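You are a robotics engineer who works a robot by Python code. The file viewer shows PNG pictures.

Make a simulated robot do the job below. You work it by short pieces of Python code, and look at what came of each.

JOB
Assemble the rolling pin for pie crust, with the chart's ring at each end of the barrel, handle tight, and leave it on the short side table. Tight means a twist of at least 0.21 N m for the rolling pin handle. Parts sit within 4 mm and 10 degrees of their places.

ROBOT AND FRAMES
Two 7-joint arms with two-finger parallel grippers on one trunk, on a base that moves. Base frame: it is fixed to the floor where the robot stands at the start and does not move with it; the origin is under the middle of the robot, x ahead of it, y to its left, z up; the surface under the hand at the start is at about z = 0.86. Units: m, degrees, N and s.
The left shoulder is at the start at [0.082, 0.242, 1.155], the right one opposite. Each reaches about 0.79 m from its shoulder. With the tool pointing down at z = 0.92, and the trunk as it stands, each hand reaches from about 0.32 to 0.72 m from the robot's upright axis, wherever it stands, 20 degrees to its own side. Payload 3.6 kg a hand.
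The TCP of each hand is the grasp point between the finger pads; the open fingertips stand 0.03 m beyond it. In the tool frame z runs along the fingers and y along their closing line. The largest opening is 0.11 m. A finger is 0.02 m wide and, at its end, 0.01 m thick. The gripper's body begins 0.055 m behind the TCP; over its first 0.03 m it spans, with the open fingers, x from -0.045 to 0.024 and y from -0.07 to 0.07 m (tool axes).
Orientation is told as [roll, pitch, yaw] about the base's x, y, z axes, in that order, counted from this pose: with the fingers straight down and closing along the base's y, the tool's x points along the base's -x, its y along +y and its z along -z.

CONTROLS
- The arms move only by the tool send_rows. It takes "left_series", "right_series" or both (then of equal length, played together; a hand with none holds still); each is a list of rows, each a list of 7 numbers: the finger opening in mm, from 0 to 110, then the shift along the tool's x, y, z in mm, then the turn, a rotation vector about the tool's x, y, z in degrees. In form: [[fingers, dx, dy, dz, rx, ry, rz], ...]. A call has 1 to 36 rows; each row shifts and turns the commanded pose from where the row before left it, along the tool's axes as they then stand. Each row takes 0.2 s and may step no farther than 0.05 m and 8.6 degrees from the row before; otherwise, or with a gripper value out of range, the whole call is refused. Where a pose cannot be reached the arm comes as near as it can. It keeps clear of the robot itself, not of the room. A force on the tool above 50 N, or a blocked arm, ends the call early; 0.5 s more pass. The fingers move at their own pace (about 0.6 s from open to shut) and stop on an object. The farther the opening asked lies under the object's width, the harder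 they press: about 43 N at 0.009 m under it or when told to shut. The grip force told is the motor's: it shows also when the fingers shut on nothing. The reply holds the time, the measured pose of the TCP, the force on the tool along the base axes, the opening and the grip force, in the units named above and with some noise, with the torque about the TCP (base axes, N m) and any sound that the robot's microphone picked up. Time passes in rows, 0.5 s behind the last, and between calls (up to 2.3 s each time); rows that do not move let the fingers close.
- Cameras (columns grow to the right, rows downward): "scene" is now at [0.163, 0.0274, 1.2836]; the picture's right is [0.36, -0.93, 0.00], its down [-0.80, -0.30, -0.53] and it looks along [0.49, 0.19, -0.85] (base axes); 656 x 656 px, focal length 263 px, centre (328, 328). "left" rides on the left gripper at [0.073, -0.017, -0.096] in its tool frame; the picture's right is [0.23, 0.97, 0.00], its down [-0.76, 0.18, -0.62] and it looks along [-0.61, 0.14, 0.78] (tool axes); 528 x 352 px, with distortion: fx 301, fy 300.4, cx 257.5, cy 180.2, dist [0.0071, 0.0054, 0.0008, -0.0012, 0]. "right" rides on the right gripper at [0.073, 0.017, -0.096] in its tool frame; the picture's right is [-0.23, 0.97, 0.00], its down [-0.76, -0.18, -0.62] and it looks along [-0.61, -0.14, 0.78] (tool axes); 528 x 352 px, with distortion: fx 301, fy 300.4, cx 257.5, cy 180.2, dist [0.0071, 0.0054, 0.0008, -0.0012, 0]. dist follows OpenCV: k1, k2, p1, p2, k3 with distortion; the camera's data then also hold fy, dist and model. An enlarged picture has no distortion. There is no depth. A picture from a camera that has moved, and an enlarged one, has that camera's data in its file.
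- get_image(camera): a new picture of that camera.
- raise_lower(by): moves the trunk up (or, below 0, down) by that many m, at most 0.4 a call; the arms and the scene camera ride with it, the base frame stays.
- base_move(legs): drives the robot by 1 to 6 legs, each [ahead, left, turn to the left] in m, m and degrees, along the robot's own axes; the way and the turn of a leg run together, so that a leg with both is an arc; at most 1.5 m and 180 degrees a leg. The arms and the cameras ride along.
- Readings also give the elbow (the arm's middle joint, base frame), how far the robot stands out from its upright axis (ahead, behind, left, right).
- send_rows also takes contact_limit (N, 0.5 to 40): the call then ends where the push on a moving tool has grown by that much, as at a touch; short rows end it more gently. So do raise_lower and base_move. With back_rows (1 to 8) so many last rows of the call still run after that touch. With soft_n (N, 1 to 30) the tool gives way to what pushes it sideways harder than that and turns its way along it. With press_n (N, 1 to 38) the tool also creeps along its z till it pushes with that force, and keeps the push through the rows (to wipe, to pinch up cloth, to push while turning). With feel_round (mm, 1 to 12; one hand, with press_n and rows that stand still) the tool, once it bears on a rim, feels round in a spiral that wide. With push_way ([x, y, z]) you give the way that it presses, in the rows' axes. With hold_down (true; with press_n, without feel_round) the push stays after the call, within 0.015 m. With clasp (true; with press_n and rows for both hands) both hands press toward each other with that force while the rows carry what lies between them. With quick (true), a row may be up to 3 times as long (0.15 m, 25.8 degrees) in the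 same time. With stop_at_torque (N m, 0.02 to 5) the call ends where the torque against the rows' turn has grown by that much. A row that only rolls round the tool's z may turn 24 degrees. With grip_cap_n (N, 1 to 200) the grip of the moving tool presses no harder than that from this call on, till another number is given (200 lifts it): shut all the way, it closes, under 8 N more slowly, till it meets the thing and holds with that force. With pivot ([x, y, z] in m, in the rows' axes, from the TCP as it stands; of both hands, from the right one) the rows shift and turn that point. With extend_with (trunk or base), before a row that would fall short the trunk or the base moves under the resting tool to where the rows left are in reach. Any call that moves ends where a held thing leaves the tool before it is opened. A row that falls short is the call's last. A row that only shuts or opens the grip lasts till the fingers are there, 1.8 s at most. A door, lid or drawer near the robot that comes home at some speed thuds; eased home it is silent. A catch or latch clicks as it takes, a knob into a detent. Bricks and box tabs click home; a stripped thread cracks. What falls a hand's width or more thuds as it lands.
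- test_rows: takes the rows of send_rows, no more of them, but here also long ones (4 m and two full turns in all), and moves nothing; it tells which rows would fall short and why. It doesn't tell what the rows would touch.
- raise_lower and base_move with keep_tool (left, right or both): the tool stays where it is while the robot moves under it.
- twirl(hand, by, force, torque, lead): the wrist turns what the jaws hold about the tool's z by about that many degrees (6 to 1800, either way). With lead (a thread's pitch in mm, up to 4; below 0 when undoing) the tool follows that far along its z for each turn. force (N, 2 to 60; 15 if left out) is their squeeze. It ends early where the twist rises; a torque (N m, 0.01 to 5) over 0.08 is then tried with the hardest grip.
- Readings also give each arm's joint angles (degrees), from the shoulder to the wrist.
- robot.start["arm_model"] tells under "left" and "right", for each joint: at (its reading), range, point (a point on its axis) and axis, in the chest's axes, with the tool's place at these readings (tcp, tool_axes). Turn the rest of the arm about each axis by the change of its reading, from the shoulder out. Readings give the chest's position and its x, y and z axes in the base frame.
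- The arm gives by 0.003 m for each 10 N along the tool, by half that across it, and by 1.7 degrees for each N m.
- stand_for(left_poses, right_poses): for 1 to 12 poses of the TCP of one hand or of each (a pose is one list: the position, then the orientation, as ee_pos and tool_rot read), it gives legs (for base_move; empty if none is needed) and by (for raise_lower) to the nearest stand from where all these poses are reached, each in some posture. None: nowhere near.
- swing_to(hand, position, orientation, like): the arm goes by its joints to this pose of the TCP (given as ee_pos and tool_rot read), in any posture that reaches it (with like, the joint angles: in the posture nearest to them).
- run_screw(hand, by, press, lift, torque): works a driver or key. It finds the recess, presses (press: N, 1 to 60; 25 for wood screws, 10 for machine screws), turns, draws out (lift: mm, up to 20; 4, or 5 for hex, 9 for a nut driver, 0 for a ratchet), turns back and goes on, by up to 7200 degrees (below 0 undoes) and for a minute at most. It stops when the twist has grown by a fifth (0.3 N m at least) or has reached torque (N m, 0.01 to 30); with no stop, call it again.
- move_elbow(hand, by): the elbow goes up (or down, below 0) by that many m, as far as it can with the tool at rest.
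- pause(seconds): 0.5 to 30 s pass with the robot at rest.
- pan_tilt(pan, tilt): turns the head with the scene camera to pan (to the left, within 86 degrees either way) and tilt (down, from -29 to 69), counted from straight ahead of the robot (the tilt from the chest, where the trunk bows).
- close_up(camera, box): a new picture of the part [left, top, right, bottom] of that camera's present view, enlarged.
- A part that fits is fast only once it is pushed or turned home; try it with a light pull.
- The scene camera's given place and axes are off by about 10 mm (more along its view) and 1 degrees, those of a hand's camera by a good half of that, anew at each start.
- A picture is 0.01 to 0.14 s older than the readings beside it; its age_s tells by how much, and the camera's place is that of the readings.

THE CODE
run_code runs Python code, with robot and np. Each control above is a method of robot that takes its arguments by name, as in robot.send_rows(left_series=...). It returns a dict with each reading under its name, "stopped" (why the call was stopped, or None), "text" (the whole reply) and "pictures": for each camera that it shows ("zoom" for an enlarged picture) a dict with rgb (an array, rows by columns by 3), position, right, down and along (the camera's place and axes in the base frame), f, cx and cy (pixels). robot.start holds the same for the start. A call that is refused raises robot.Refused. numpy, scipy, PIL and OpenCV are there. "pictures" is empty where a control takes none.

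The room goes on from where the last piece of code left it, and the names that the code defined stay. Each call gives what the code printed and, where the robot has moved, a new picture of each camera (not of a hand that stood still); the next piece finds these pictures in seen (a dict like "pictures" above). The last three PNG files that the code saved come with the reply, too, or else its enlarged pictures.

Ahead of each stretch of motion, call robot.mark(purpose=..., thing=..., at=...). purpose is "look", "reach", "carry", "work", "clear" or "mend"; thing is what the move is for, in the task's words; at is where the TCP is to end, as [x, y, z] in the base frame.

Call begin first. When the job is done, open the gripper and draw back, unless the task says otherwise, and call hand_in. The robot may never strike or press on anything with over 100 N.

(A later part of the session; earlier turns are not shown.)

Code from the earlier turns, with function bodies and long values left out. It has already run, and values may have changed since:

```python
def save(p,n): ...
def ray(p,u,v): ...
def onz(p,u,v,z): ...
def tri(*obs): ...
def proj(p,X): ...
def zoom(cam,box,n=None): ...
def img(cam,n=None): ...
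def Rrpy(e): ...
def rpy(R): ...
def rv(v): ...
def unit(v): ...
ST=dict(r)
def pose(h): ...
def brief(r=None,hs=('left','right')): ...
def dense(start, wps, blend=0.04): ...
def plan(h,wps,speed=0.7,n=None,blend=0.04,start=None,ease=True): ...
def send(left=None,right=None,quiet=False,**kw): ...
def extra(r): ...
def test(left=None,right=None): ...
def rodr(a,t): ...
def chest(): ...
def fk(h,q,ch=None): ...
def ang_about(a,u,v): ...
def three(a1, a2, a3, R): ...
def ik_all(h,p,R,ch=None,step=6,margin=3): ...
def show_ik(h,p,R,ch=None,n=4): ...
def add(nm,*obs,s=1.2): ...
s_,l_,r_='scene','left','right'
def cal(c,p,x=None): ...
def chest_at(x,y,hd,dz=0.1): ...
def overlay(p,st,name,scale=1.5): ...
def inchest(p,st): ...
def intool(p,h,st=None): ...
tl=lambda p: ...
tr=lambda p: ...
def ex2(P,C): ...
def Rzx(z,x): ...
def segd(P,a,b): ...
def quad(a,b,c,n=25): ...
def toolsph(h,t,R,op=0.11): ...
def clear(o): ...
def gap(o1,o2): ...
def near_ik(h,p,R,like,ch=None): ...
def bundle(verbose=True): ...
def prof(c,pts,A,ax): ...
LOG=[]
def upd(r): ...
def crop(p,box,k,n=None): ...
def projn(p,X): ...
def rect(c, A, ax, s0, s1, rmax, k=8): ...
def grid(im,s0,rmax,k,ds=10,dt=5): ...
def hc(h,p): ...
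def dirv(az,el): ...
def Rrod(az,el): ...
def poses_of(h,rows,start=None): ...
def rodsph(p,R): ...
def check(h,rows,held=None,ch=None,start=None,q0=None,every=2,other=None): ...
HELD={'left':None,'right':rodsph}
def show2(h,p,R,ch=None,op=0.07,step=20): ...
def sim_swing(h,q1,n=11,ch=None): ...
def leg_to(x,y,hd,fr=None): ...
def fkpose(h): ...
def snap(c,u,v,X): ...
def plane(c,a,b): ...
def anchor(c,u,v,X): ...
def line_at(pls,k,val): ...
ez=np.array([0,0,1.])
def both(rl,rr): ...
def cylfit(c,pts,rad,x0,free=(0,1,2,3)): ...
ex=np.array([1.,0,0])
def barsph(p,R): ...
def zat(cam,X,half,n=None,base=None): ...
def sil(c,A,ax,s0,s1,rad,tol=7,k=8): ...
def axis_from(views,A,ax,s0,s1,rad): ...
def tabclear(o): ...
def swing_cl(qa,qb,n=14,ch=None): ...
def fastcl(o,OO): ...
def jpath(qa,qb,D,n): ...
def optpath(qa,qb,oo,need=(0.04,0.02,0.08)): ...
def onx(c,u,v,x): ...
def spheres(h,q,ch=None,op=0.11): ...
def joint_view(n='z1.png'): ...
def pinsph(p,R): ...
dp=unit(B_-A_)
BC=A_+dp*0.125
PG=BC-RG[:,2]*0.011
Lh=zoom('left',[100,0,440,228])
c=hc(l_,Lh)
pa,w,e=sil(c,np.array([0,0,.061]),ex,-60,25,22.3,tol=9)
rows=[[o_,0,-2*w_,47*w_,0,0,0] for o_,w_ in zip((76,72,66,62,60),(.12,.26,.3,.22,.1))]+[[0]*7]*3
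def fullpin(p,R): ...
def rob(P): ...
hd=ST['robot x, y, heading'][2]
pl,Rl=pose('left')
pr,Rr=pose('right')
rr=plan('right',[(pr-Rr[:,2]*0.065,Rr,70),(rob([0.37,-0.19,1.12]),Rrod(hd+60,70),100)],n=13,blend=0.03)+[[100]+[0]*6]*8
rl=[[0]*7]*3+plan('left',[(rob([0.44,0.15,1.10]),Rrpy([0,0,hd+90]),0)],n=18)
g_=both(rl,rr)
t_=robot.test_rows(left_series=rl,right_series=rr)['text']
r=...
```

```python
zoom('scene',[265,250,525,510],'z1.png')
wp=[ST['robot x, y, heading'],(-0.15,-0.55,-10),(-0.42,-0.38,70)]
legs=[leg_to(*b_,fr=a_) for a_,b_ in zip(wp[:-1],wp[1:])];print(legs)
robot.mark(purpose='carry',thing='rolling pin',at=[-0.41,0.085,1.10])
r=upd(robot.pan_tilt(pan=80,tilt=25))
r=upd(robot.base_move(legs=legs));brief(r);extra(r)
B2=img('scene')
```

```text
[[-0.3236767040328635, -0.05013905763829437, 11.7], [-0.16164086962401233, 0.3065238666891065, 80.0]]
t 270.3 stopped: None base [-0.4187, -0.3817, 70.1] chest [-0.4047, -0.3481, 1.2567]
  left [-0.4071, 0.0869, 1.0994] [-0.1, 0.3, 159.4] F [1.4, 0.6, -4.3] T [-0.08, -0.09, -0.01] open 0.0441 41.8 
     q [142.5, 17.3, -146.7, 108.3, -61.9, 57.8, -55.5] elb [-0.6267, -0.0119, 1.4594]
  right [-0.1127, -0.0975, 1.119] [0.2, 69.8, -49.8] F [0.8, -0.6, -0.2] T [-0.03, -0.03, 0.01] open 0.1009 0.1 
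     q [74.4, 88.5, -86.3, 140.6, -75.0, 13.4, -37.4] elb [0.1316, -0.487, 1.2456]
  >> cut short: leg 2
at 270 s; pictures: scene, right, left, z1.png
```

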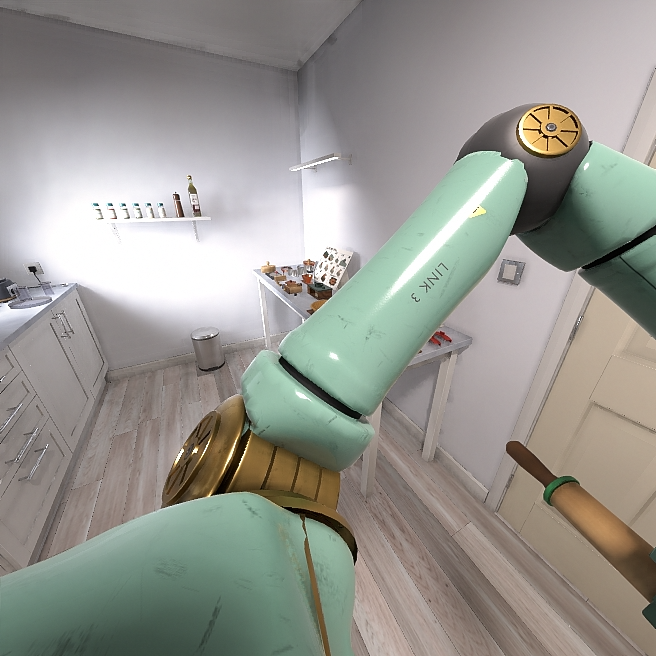

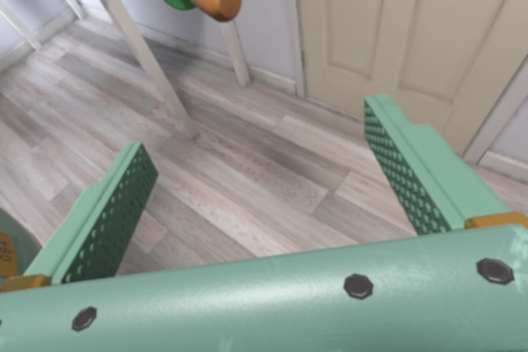

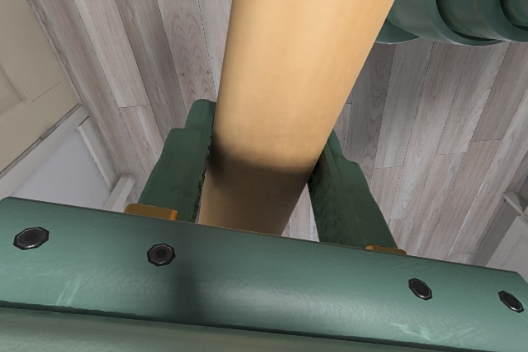

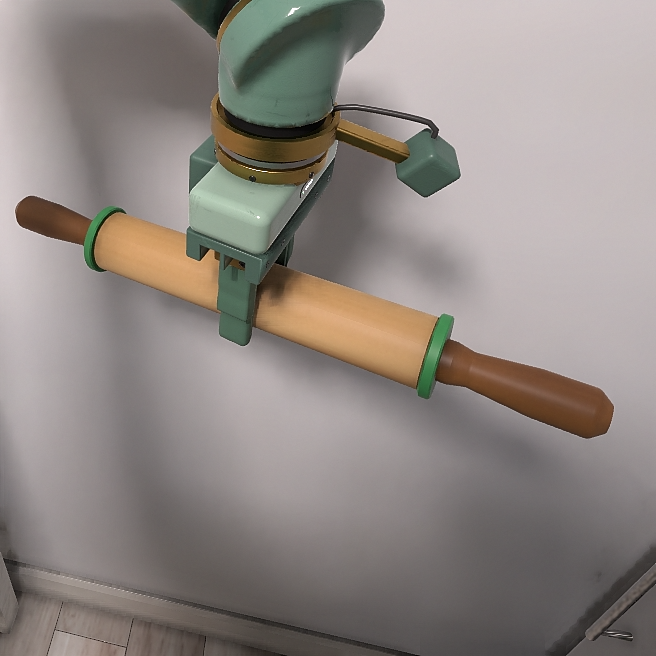

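```python
print(LOG[-1]['text'][-700:])
c=cal(s_,B2);print('legs',[onz(c,*x,0) for x in [(368,497),(428,461),(270,355)]]);print('top',[onz(c,*x,0.86) for x in [(253,270),(472,338)]]);print('far wall',onz(c,108,381,0),onz(c,260,348,0))
c=cal(r_,seen['right']);print('legs',[onz(c,*x,0) for x in [(194,138),(246,86),(39,48),(81,18)]])
zoom('scene',[235,225,385,375],'z1.png');zoom('scene',[330,290,510,470],'z2.png');zoom('right',[0,0,300,200],'z3.png');
```

```text
, 17.3, -146.7, 108.3, -61.9, 57.8, -55.5]
left_elbow: [-0.6267, -0.0119, 1.4594]
right_ee_pos: [-0.1127, -0.0975, 1.119]
right_tool_rot: [0.2, 69.8, -49.8]
right_wrist_force: [0.8, -0.6, -0.2]
right_wrist_torque: [-0.03, -0.03, 0.01]
right_opening: 0.1009
right_gripper_force: 0.1
right_joint angles: [74.4, 88.5, -86.3, 140.6, -75.0, 13.4, -37.4]
right_elbow: [0.1316, -0.487, 1.2456]
trunk travel left (down, up): [-0.37, 0.393]
robot x, y, heading: [-0.4187, -0.3817, 70.1]
stands out: [0.499, 0.283, 0.388, 0.619]
chest position: [-0.4047, -0.3481, 1.2567]
chest axes: [[0.3394, 0.9361, -0.0925], [-0.9401, 0.3409, 0.0003], [0.0318, 0.0869, 0.9957]]
head pan, tilt: [80.1, 25.0]
cut short: leg 2
legs [array([-1.1618,  0.3608,  0.    ]), array([-1.1499,  0.8169,  0.    ]), array([-2.8758,  0.3935,  0.    ])]
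top [array([-3.0988,  0.3875,  0.86  ]), array([-1.1039,  0.8755,  0.86  ])]
far wall [-3.197  -1.0289  0.    ] [-3.0786  0.3473  0.    ]
legs [array([-1.1751,  0.367 ,  0.    ]), array([-1.1461,  0.8199,  0.    ]), array([-3.1085,  0.4545,  0.    ]), array([-3.0805,  0.897 ,  0.    ])]
at 270 s; pictures: z1.png, z2.png, z3.png
```

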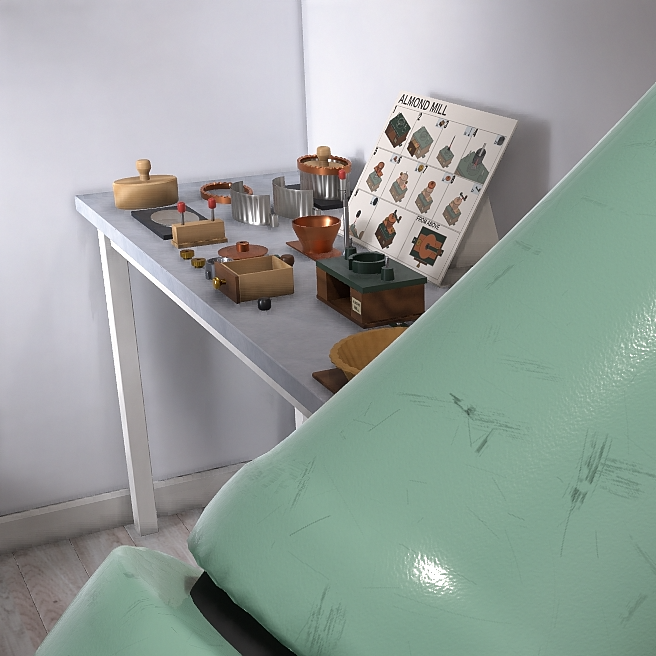

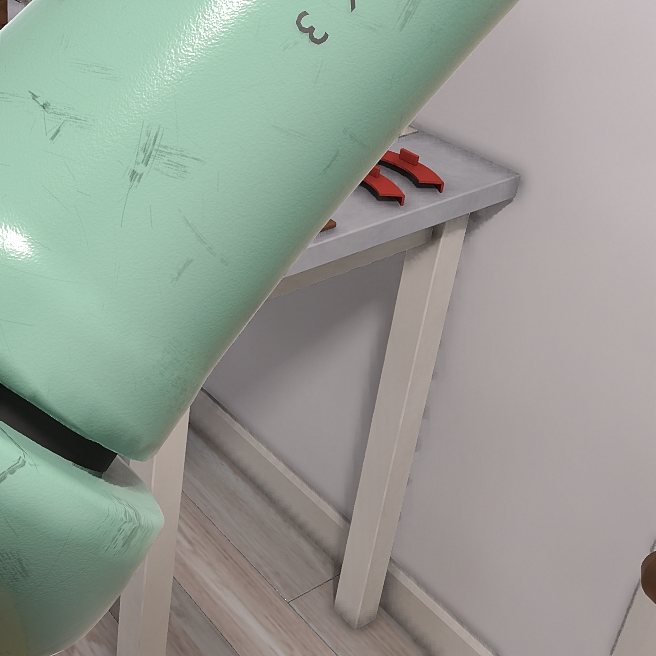

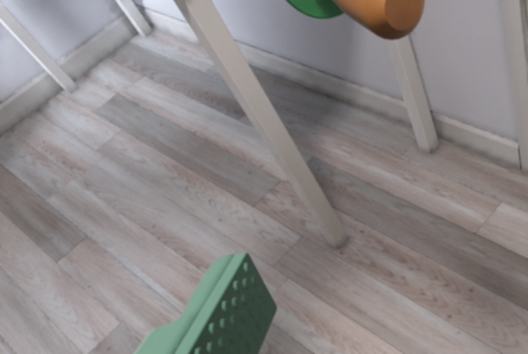

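```python
wp=[ST['robot x, y, heading'],(-0.27,-0.22,-20),(-0.015,-0.04,-20)]
legs=[leg_to(*b_,fr=a_) for a_,b_ in zip(wp[:-1],wp[1:])];print(legs)
robot.mark(purpose='carry',thing='rolling pin',at=[0.574,-0.02,0.895])
r=upd(robot.pan_tilt(pan=18,tilt=42))
r=upd(robot.base_move(legs=legs));brief(r);extra(r)
V4=img('scene');V4a=zat('scene',[0.56,-0.02,0.86],150,'z1.png',V4)
```

```text
[[0.22572821344206914, 0.09279992948864109, -90.1], [0.17805799250178628, 0.256359808289509, 0.0]]
t 328.8 stopped: None base [-0.0212, -0.0182, -18.6] chest [0.0125, -0.0267, 1.2573]
  left [0.4462, -0.0129, 1.1006] [-0.1, 0.2, 70.9] F [-1.1, 0.6, -4.4] T [-0.11, 0.04, 0.0] open 0.0441 42.8 
     q [142.5, 17.3, -146.7, 108.3, -61.9, 57.8, -55.5] elb [0.3432, 0.1973, 1.4588]
  right [0.2704, -0.3135, 1.1192] [0.1, 69.9, -138.4] F [-0.1, 1.3, 0.0] T [0.0, 0.0, 0.01] open 0.1009 0.1 
     q [74.4, 88.5, -86.3, 140.6, -75.0, 13.4, -37.4] elb [-0.1118, -0.5667, 1.2438]
  >> cut short: leg 1
at 329 s; pictures: scene, right, left, z1.png
```

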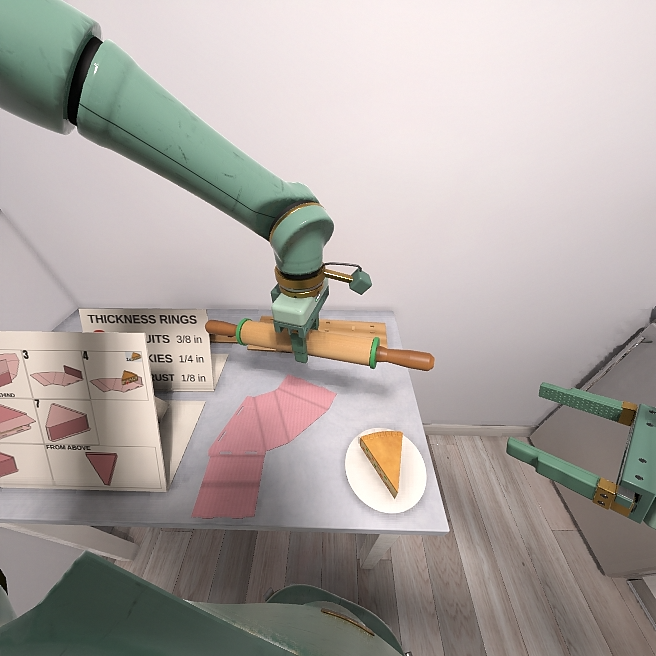

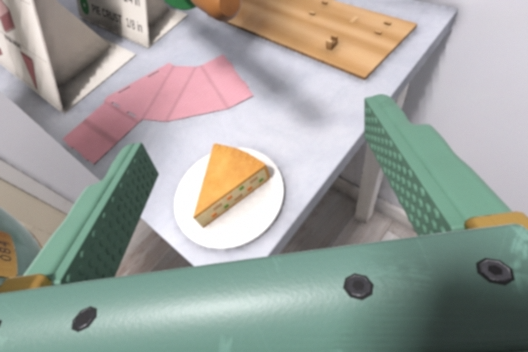

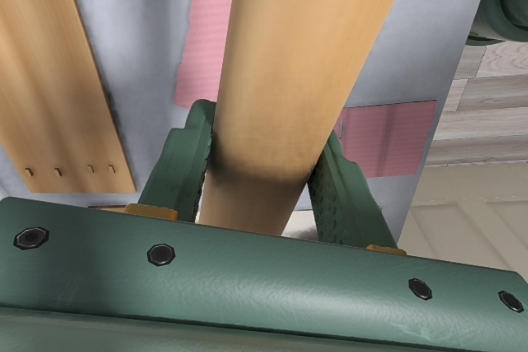

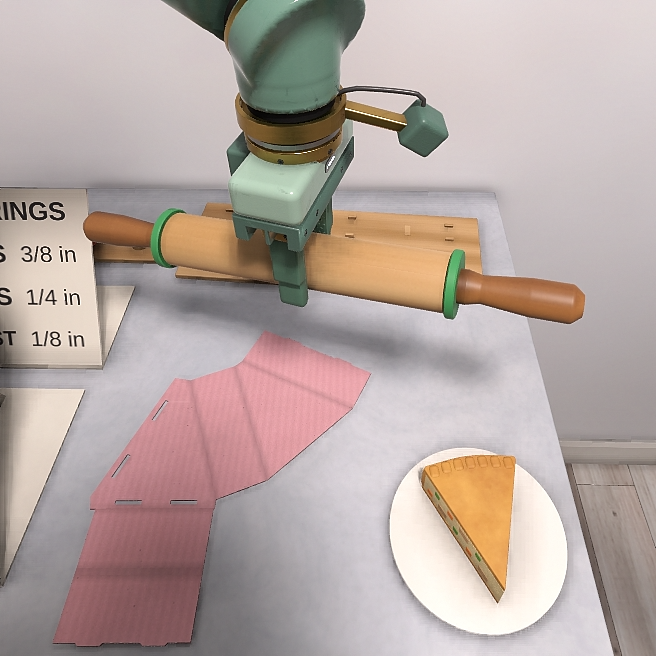

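```python
c=cal(s_,V4a);pA=onz(c,265,332,.859);pB=onz(c,371,374,.859);bl=onz(c,176,272,.867);print(pA,pB,bl,onz(c,136,286,.859),onz(c,103,369,.859),'edge',onz(c,612,656,.858),onz(c,496,194,.858))
c=cal(l_,seen['left']);b1=onz(c,137,191,.867);b2=onz(c,76,0,.867);print(b1,b2,unit(b2-b1),onz(c,174,103,.859))
c=cal(r_,seen['right']);print(onz(c,365,78,.867),onz(c,221,55,.859),onz(c,253,96,.859))
Li=zoom('left',[100,0,440,228]);c=hc(l_,Li);save(grid(rect(c,np.array([0,0,.011]),ex,-50,60,32,8)*1.2,-50,32,8),'z1.png')
for s0,s1 in ((-30,-22),(35,55)): print(sil(c,np.array([0,0,.011]),ex,s0,s1,22.5,tol=5)[1:])
cs_=intool(cal(s_,V4a),'left');save(grid(rect(cs_,np.array([0,0,.011]),ex,-230,230,35,3),-230,35,3,ds=20),'z2.png')
```

```text
[0.5549 0.0558 0.859 ] [ 0.4938 -0.0689  0.859 ] [0.6489 0.1803 0.867 ] [0.6326 0.2303 0.859 ] [0.5063 0.2345 0.859 ] edge [ 0.232  -0.2483  0.858 ] [ 0.8128 -0.2735  0.858 ]
[0.6406 0.1738 0.867 ] [ 0.6139 -0.0595  0.867 ] [-0.1137 -0.9935  0.    ] [0.5542 0.0532 0.859 ]
[ 0.5986 -0.2159  0.867 ] [0.555  0.0607 0.859 ] [ 0.4945 -0.0674  0.859 ]
(44.62, 0.02)
(46.88, 0.005)
at 329 s; pictures: z1.png, z2.png
```

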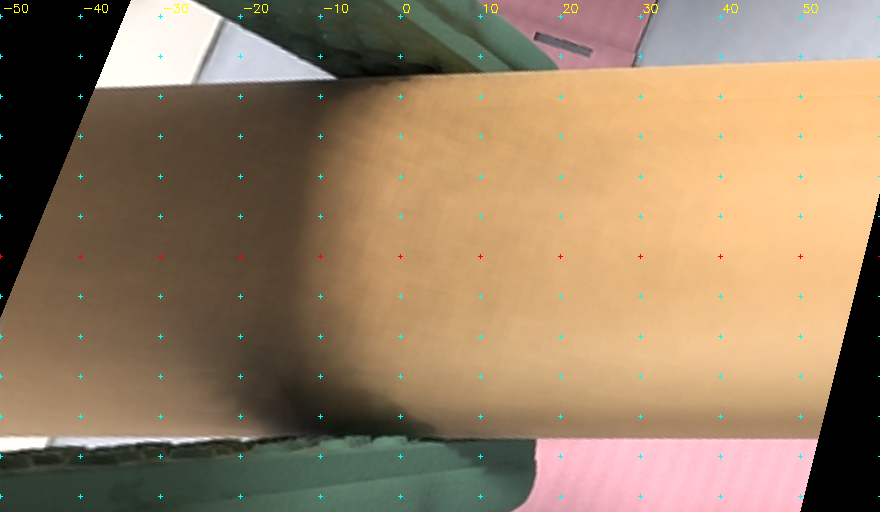

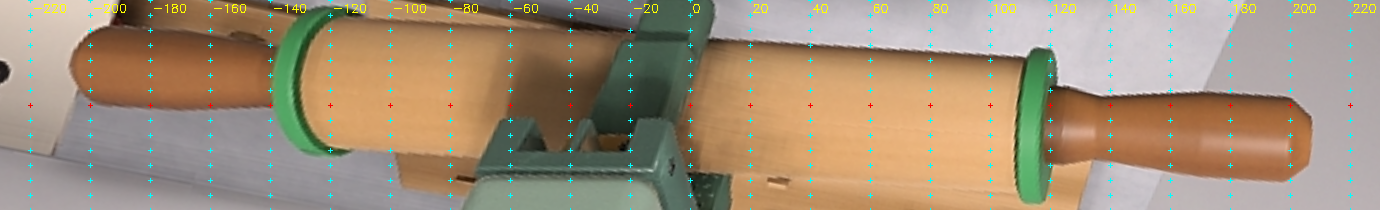

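```python
ch_=hc(l_,Li);pa=sil(ch_,np.array([0,0,.011]),ex,22,52,23,tol=4)[0]
n_=unit(np.cross(ex,np.array([0,0,.011])-cs_['position']));Pa=np.array([-0.18,0,.011])+n_*(66/3-35)/1000;Pb=np.array([0.19,0,.011])+n_*(138/3-35)/1000
nn=unit(np.cross(Pa-cs_['position'],Pb-cs_['position']));pb=(nn,nn@Pa)
print('two planes',line_at([pa,pb],0,0),unit(line_at([pa,pb],0,0.1)-line_at([pa,pb],0,-0.1)))
py=(np.array([0,1.,0]),0);print('y=0',line_at([py,pb],0,0),unit(line_at([py,pb],0,0.1)-line_at([py,pb],0,-0.1)))
nh=unit(np.cross(ex,np.array([0,0,.011])-ch_['position']));pts=[tuple(projn(ch_,np.array([(u/8-50)/1000,0,.011])+nh*(v/8-32)/1000)) for u,v in [(120,87),(300,80),(580,69),(860,60),(20,436),(560,438),(800,438)]]
print(cylfit(ch_,pts,0.02225,[0,0.011,0,0]))
Rr_=zoom('right',[120,0,300,120],'z1.png');pl,Rl=pose('left');cr=intool(cal(r_,Rr_),'left')
for sl_ in (-0.07,-0.085,-0.1): print(sl_,proj(cr,[0.204,0,0.011+sl_*0.204]),proj(cs_,[0.204,0,0.011+sl_*0.204]))
```

```text
two planes [0.     0.0003 0.0127] [ 0.9956 -0.0009 -0.0933]
y=0 [0.     0.     0.0129] [ 0.9955  0.     -0.0943]
(array([ 0.0001,  0.0121,  0.0007, -0.0912]), array([-0.04,  0.01,  0.09, -0.06, -0.01,  0.05, -0.03]))
-0.07 [325.5085  21.9249] [581.7192 308.7539]
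-0.085 [321.8549   9.0407] [582.8699 305.8588]
-0.1 [318.1094  -4.1672] [584.0326 302.9333]
at 329 s; pictures: z1.png
```

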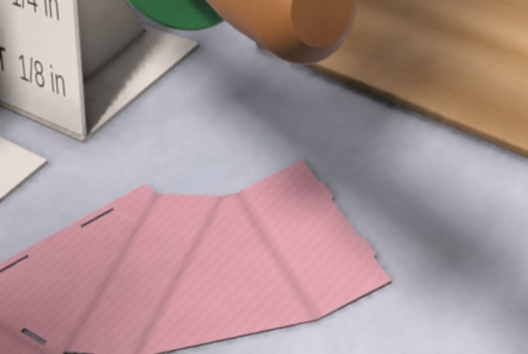

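```python
a_t=unit([1,0,-0.088]);Ft=np.array([a_t,[0,1,0],np.cross(a_t,[0,1,0])]).T;RP=Rzx([0,0,-1],[-0.115,-0.993,0])@Ft.T
PP=np.array([0.571,-0.028,0.858+0.0254])-RP@[0,0,0.0122]
HELD['left']=lambda p,R:[(p+R@[x-0.0075,0,0.0122-0.088*x],0.026 if abs(x)<0.125 else 0.015) for x in np.linspace(-0.2,0.2,17)]
rl=plan('left',[(PP+[0,0,0.13],RP,0),(PP+[0,0,0.012],RP,0)],speed=0.5,blend=0.06);check('left',rl);t_=robot.test_rows(left_series=rl)['text'];print(t_)
if 'every' in t_:
    robot.mark(purpose='carry',thing='rolling pin',at=list(map(float,PP)))
    r=send(left=rl+[[0]*7]);pl,Rl=pose('left');print(pl-PP)
    if not r['stopped'] and np.linalg.norm((pl-PP)[:2])<0.005:
        dn=Rl.T@[0,0,-1.]
        r=send(left=[[0]+list(map(float,dn*k_))+[0,0,0] for k_ in [2,2,2]+[1.3]*9],contact_limit=3.5)
zat('scene',PP,130,'z1.png');
```

```text
0 [ 0.447 -0.013  1.1  ] [ 140   20 -143  108  -68   62  -53] [0.35 0.21 1.45] [0.092, 0.289, 0.574, 0.193] 0.124
2 [ 0.464 -0.015  1.09 ] [ 137   20 -142  104  -70   63  -53] [0.36 0.21 1.44] [0.08, 0.271, 0.574, 0.184] 0.141
4 [ 0.506 -0.021  1.065] [ 130   17 -143   93  -71   66  -55] [0.38 0.18 1.41] [0.055, 0.23, 0.574, 0.162] 0.173
6 [ 0.548 -0.026  1.039] [ 122   14 -142   79  -72   70  -58] [0.4  0.16 1.37] [0.04, 0.187, 0.574, 0.14] 0.22
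8 [ 0.57  -0.029  1.002] [ 115   12 -142   70  -73   71  -59] [0.41 0.15 1.34] [0.041, 0.165, 0.574, 0.105] 0.258
10 [ 0.571 -0.029  0.953] [ 108   11 -143   67  -73   66  -58] [0.41 0.14 1.3 ] [0.052, 0.164, 0.574, 0.055] 0.283
12 [ 0.571 -0.029  0.913] [ 103    9 -144   62  -73   63  -57] [0.41 0.13 1.27] [0.065, 0.164, 0.574, 0.015] 0.307
14 [ 0.571 -0.029  0.908] [ 102    9 -144   62  -73   63  -57] [0.41 0.13 1.27] [0.067, 0.164, 0.574, 0.01] 0.31
every row is in reach
t 332.2 stopped: None base [-0.0213, -0.0182, -18.6] chest [0.0122, -0.027, 1.2578]
  left [0.5711, -0.0313, 0.9064] [0.0, -4.8, 83.1] F [0.0, -0.6, -4.0] T [-0.13, -0.01, 0.02] open 0.0441 42.9 
     q [94.8, 15.5, -125.4, 61.5, -95.6, 74.0, -56.5] elb [0.4169, 0.1561, 1.2351]
  >> left joints allow a turn about the tool's z of: [110.0, -230.0]
[ 0.0002 -0.0022  0.0108]
t 334.5 stopped: stopped in row 9 (left hand): the force on the tool changed by as much as was asked; the commanded pose now lies on the row's line, as far along as the tool got base [-0.0213, -0.0182, -18.6] chest [0.012, -0.0269, 1.2577]
  left [0.5704, -0.0297, 0.8953] [0.0, -5.2, 83.4] F [-0.5, -0.9, -3.2] T [-0.03, 0.01, -0.04] open 0.0441 42.8 
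     q [93.5, 14.9, -125.5, 60.1, -95.8, 73.5, -56.4] elb [0.4147, 0.1522, 1.2284]
  >> left joints allow a turn about the tool's z of: [110.0, -230.0]
  >> stopped in row 9 (left hand): the force on the tool changed by as much as was asked; the commanded pose now lies on the row's line, as far along as the tool got
at 335 s; pictures: scene, left, z1.png
```

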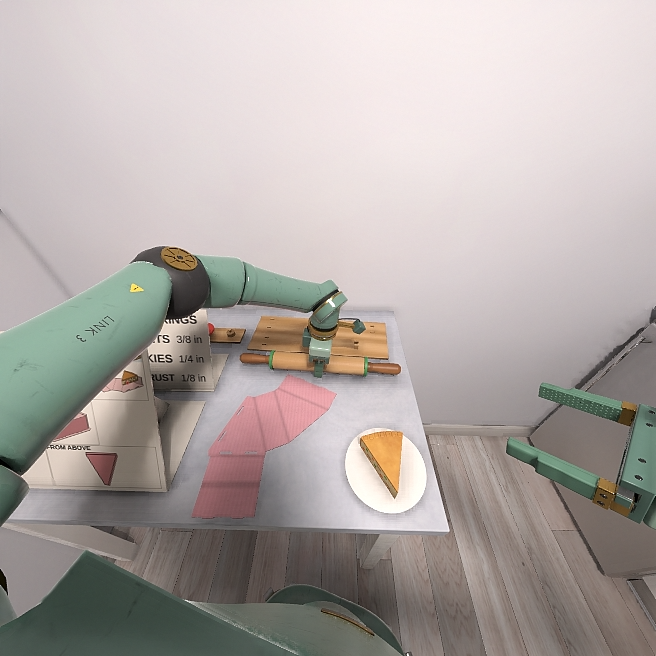

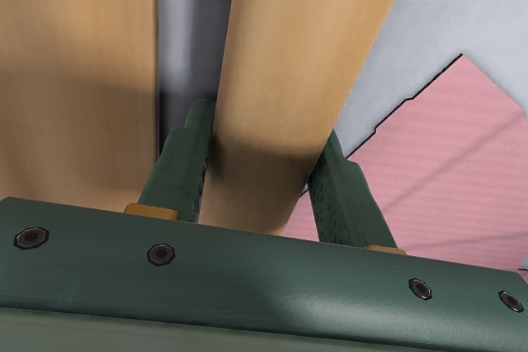

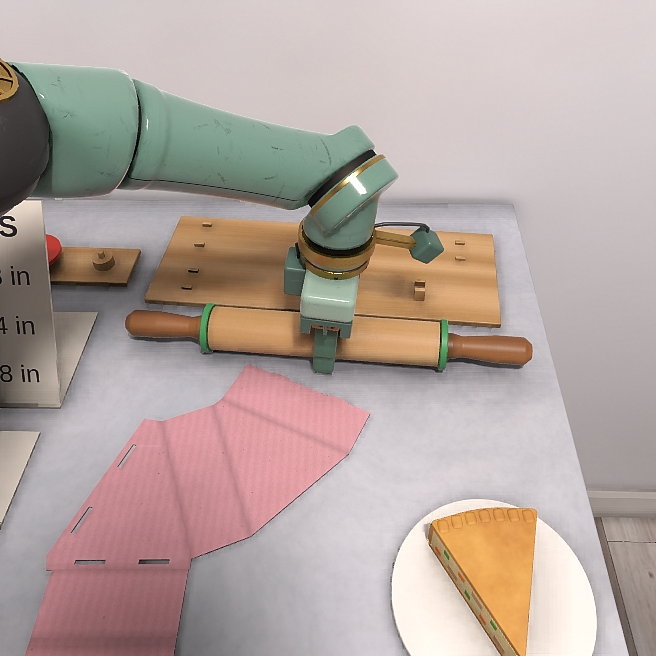

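```python
robot.mark(purpose='clear',thing='rolling pin',at=[0.52,-0.02,1.07])
r=send(left=[[o_]+list(map(float,dn*k_))+[0,0,0] for o_,k_ in ((0,.4),(36,.4),(41,0),(45,0),(48,0),(48,0),(52,0))])
La=img('left');Sa_=zat('scene',PP,130)
r=upd(robot.pause(seconds=1.0));brief(r,['left'])
Lb=img('left');save(np.hstack([La['rgb'],Lb['rgb']]),'z1.png');zat('scene',PP,130,'z2.png');
```

```text
t 336.4 stopped: None base [-0.0213, -0.0182, -18.6] chest [0.0109, -0.0272, 1.2578]
  left [0.5706, -0.0308, 0.8949] [0.1, -5.2, 83.5] F [0.3, -0.3, 0.9] T [0.0, 0.02, -0.02] open 0.0521 0.0 
     q [93.3, 14.8, -125.5, 59.6, -95.6, 73.7, -56.7] elb [0.414, 0.1524, 1.2278]
  >> left joints allow a turn about the tool's z of: [110.0, -230.0]
t 337.4 stopped: None base [-0.0213, -0.0182, -18.6] chest [0.011, -0.0272, 1.2578]
  left [0.5706, -0.0308, 0.8949] [0.1, -5.2, 83.5] F [0.6, 0.7, -0.2] T [0.02, -0.05, 0.01] open 0.0521 0.0 
     q [93.3, 14.8, -125.5, 59.6, -95.6, 73.7, -56.8] elb [0.414, 0.1524, 1.2278]
at 337 s; pictures: scene, left, z1.png, z2.png
```

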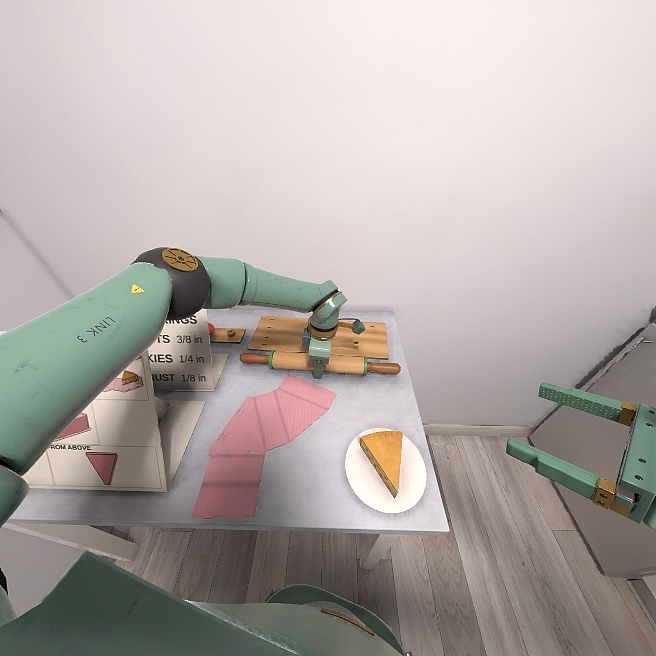

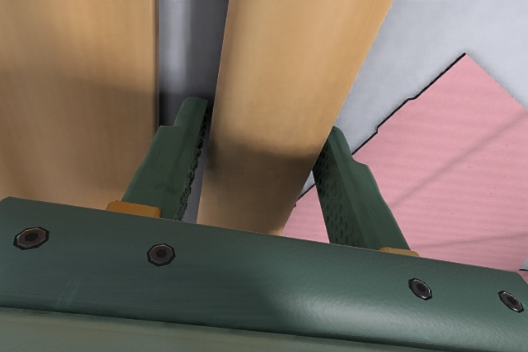

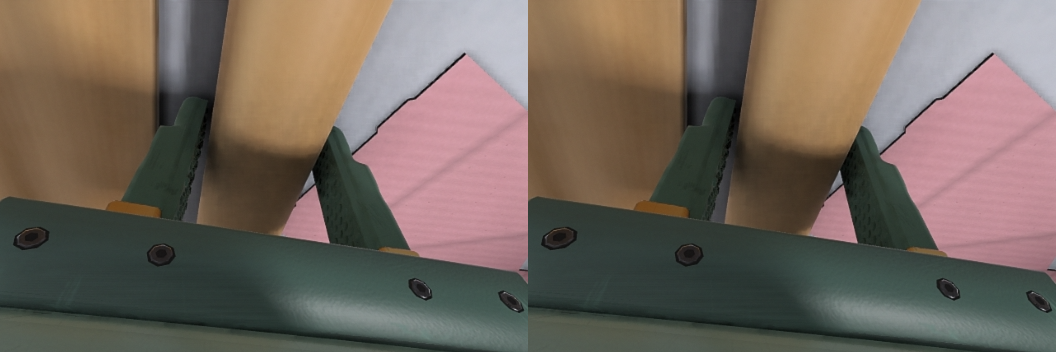

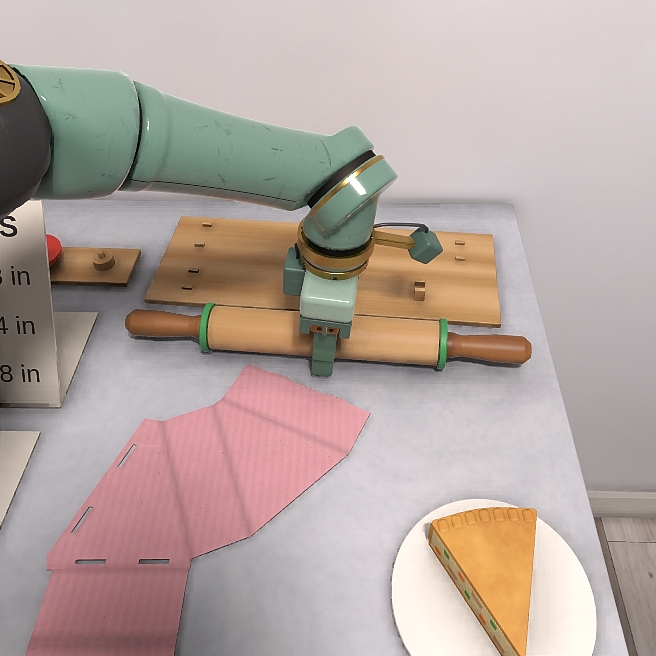

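```python
pl,Rl=pose('left')
rl=plan('left',[(pl+[0,0,0.02],Rl,62),(pl+[0,0,0.09],Rl,105),([0.50,-0.03,1.09],Rl,110)],speed=0.6,blend=0.02,start=(pl,Rl,58))
check('left',rl,every=4)
robot.mark(purpose='clear',thing='rolling pin',at=[0.50,-0.03,1.09])
r=send(left=rl)
zat('scene',[0.588,0.125,0.883],55,'z1.png');zat('scene',[0.554,-0.17,0.883],55,'z2.png');zoom('scene',[0,250,460,560],'z3.png');
```

```text
0 [ 0.571 -0.031  0.897] [  93   15 -126   59  -96   74  -57] [0.41 0.15 1.23] [0.072, 0.164, 0.574, -0.0] 0.314
4 [ 0.56  -0.031  1.   ] [ 108   19 -126   72  -94   81  -56] [0.41 0.18 1.3 ] [0.041, 0.175, 0.574, 0.103] 0.252
8 [ 0.501 -0.03   1.088] [ 120   24 -123   91  -94   89  -48] [0.4  0.21 1.37] [0.089, 0.233, 0.574, 0.19] 0.177
9 [ 0.5  -0.03  1.09] [ 121   24 -123   91  -94   89  -48] [0.4  0.21 1.37] [0.091, 0.235, 0.574, 0.192] 0.175
t 339.9 stopped: None base [-0.0213, -0.0182, -18.6] chest [0.0109, -0.0271, 1.2577]
  left [0.4992, -0.0302, 1.0917] [-0.1, -4.9, 83.2] F [0.3, 0.3, 0.9] T [-0.01, 0.0, -0.03] open 0.109 0.0 
     q [120.7, 24.7, -122.2, 91.6, -94.3, 88.9, -47.7] elb [0.3994, 0.2138, 1.3653]
  >> left joints allow a turn about the tool's z of: [120.0, -220.0]
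at 340 s; pictures: scene, left, z1.png, z2.png, z3.png
```

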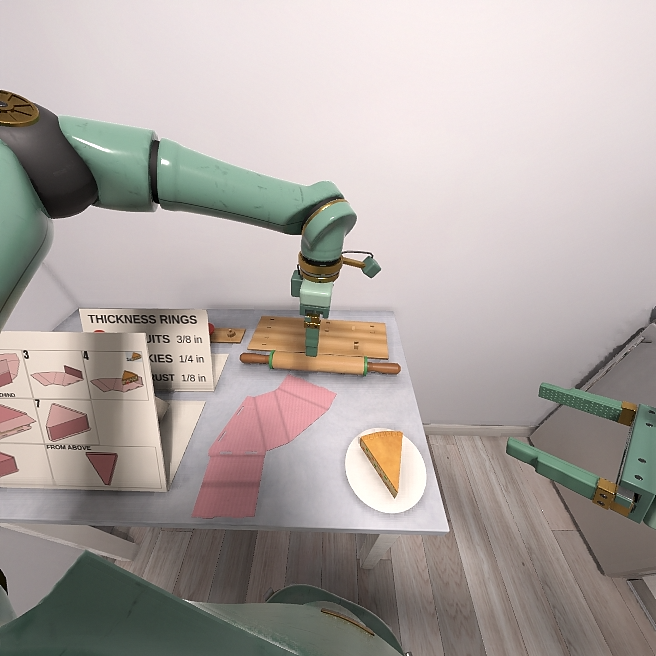

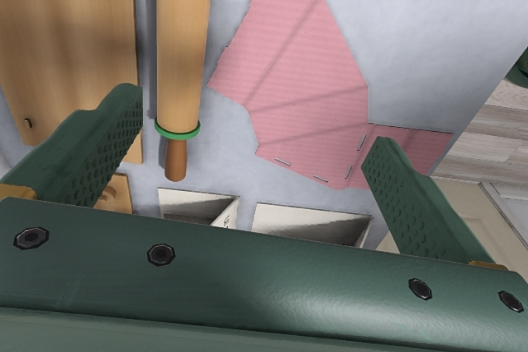

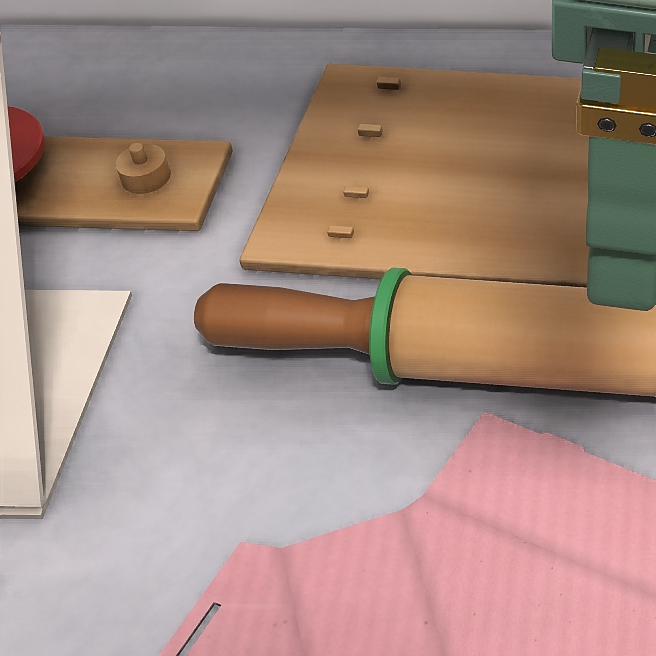

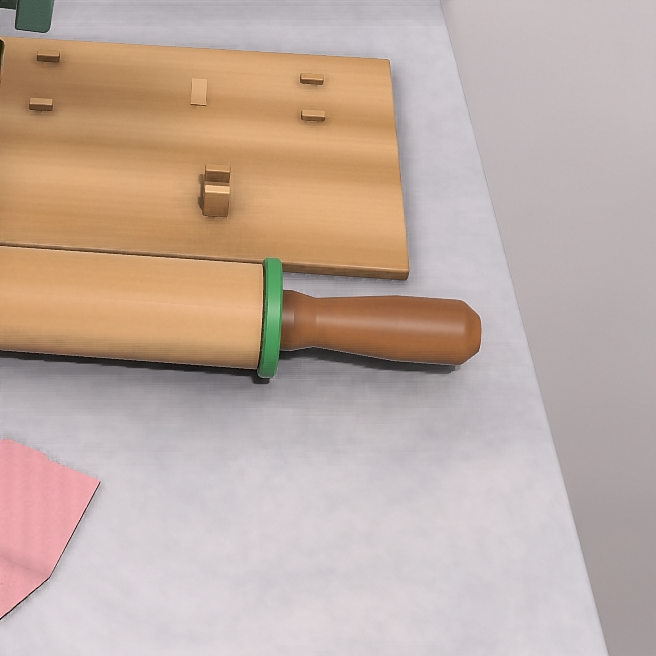

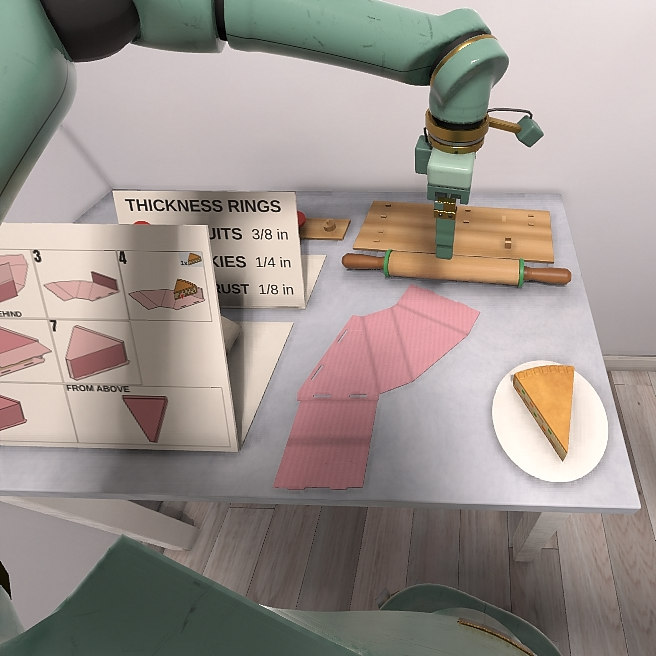

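Request:
hand_in()

```text
Handed in.
```

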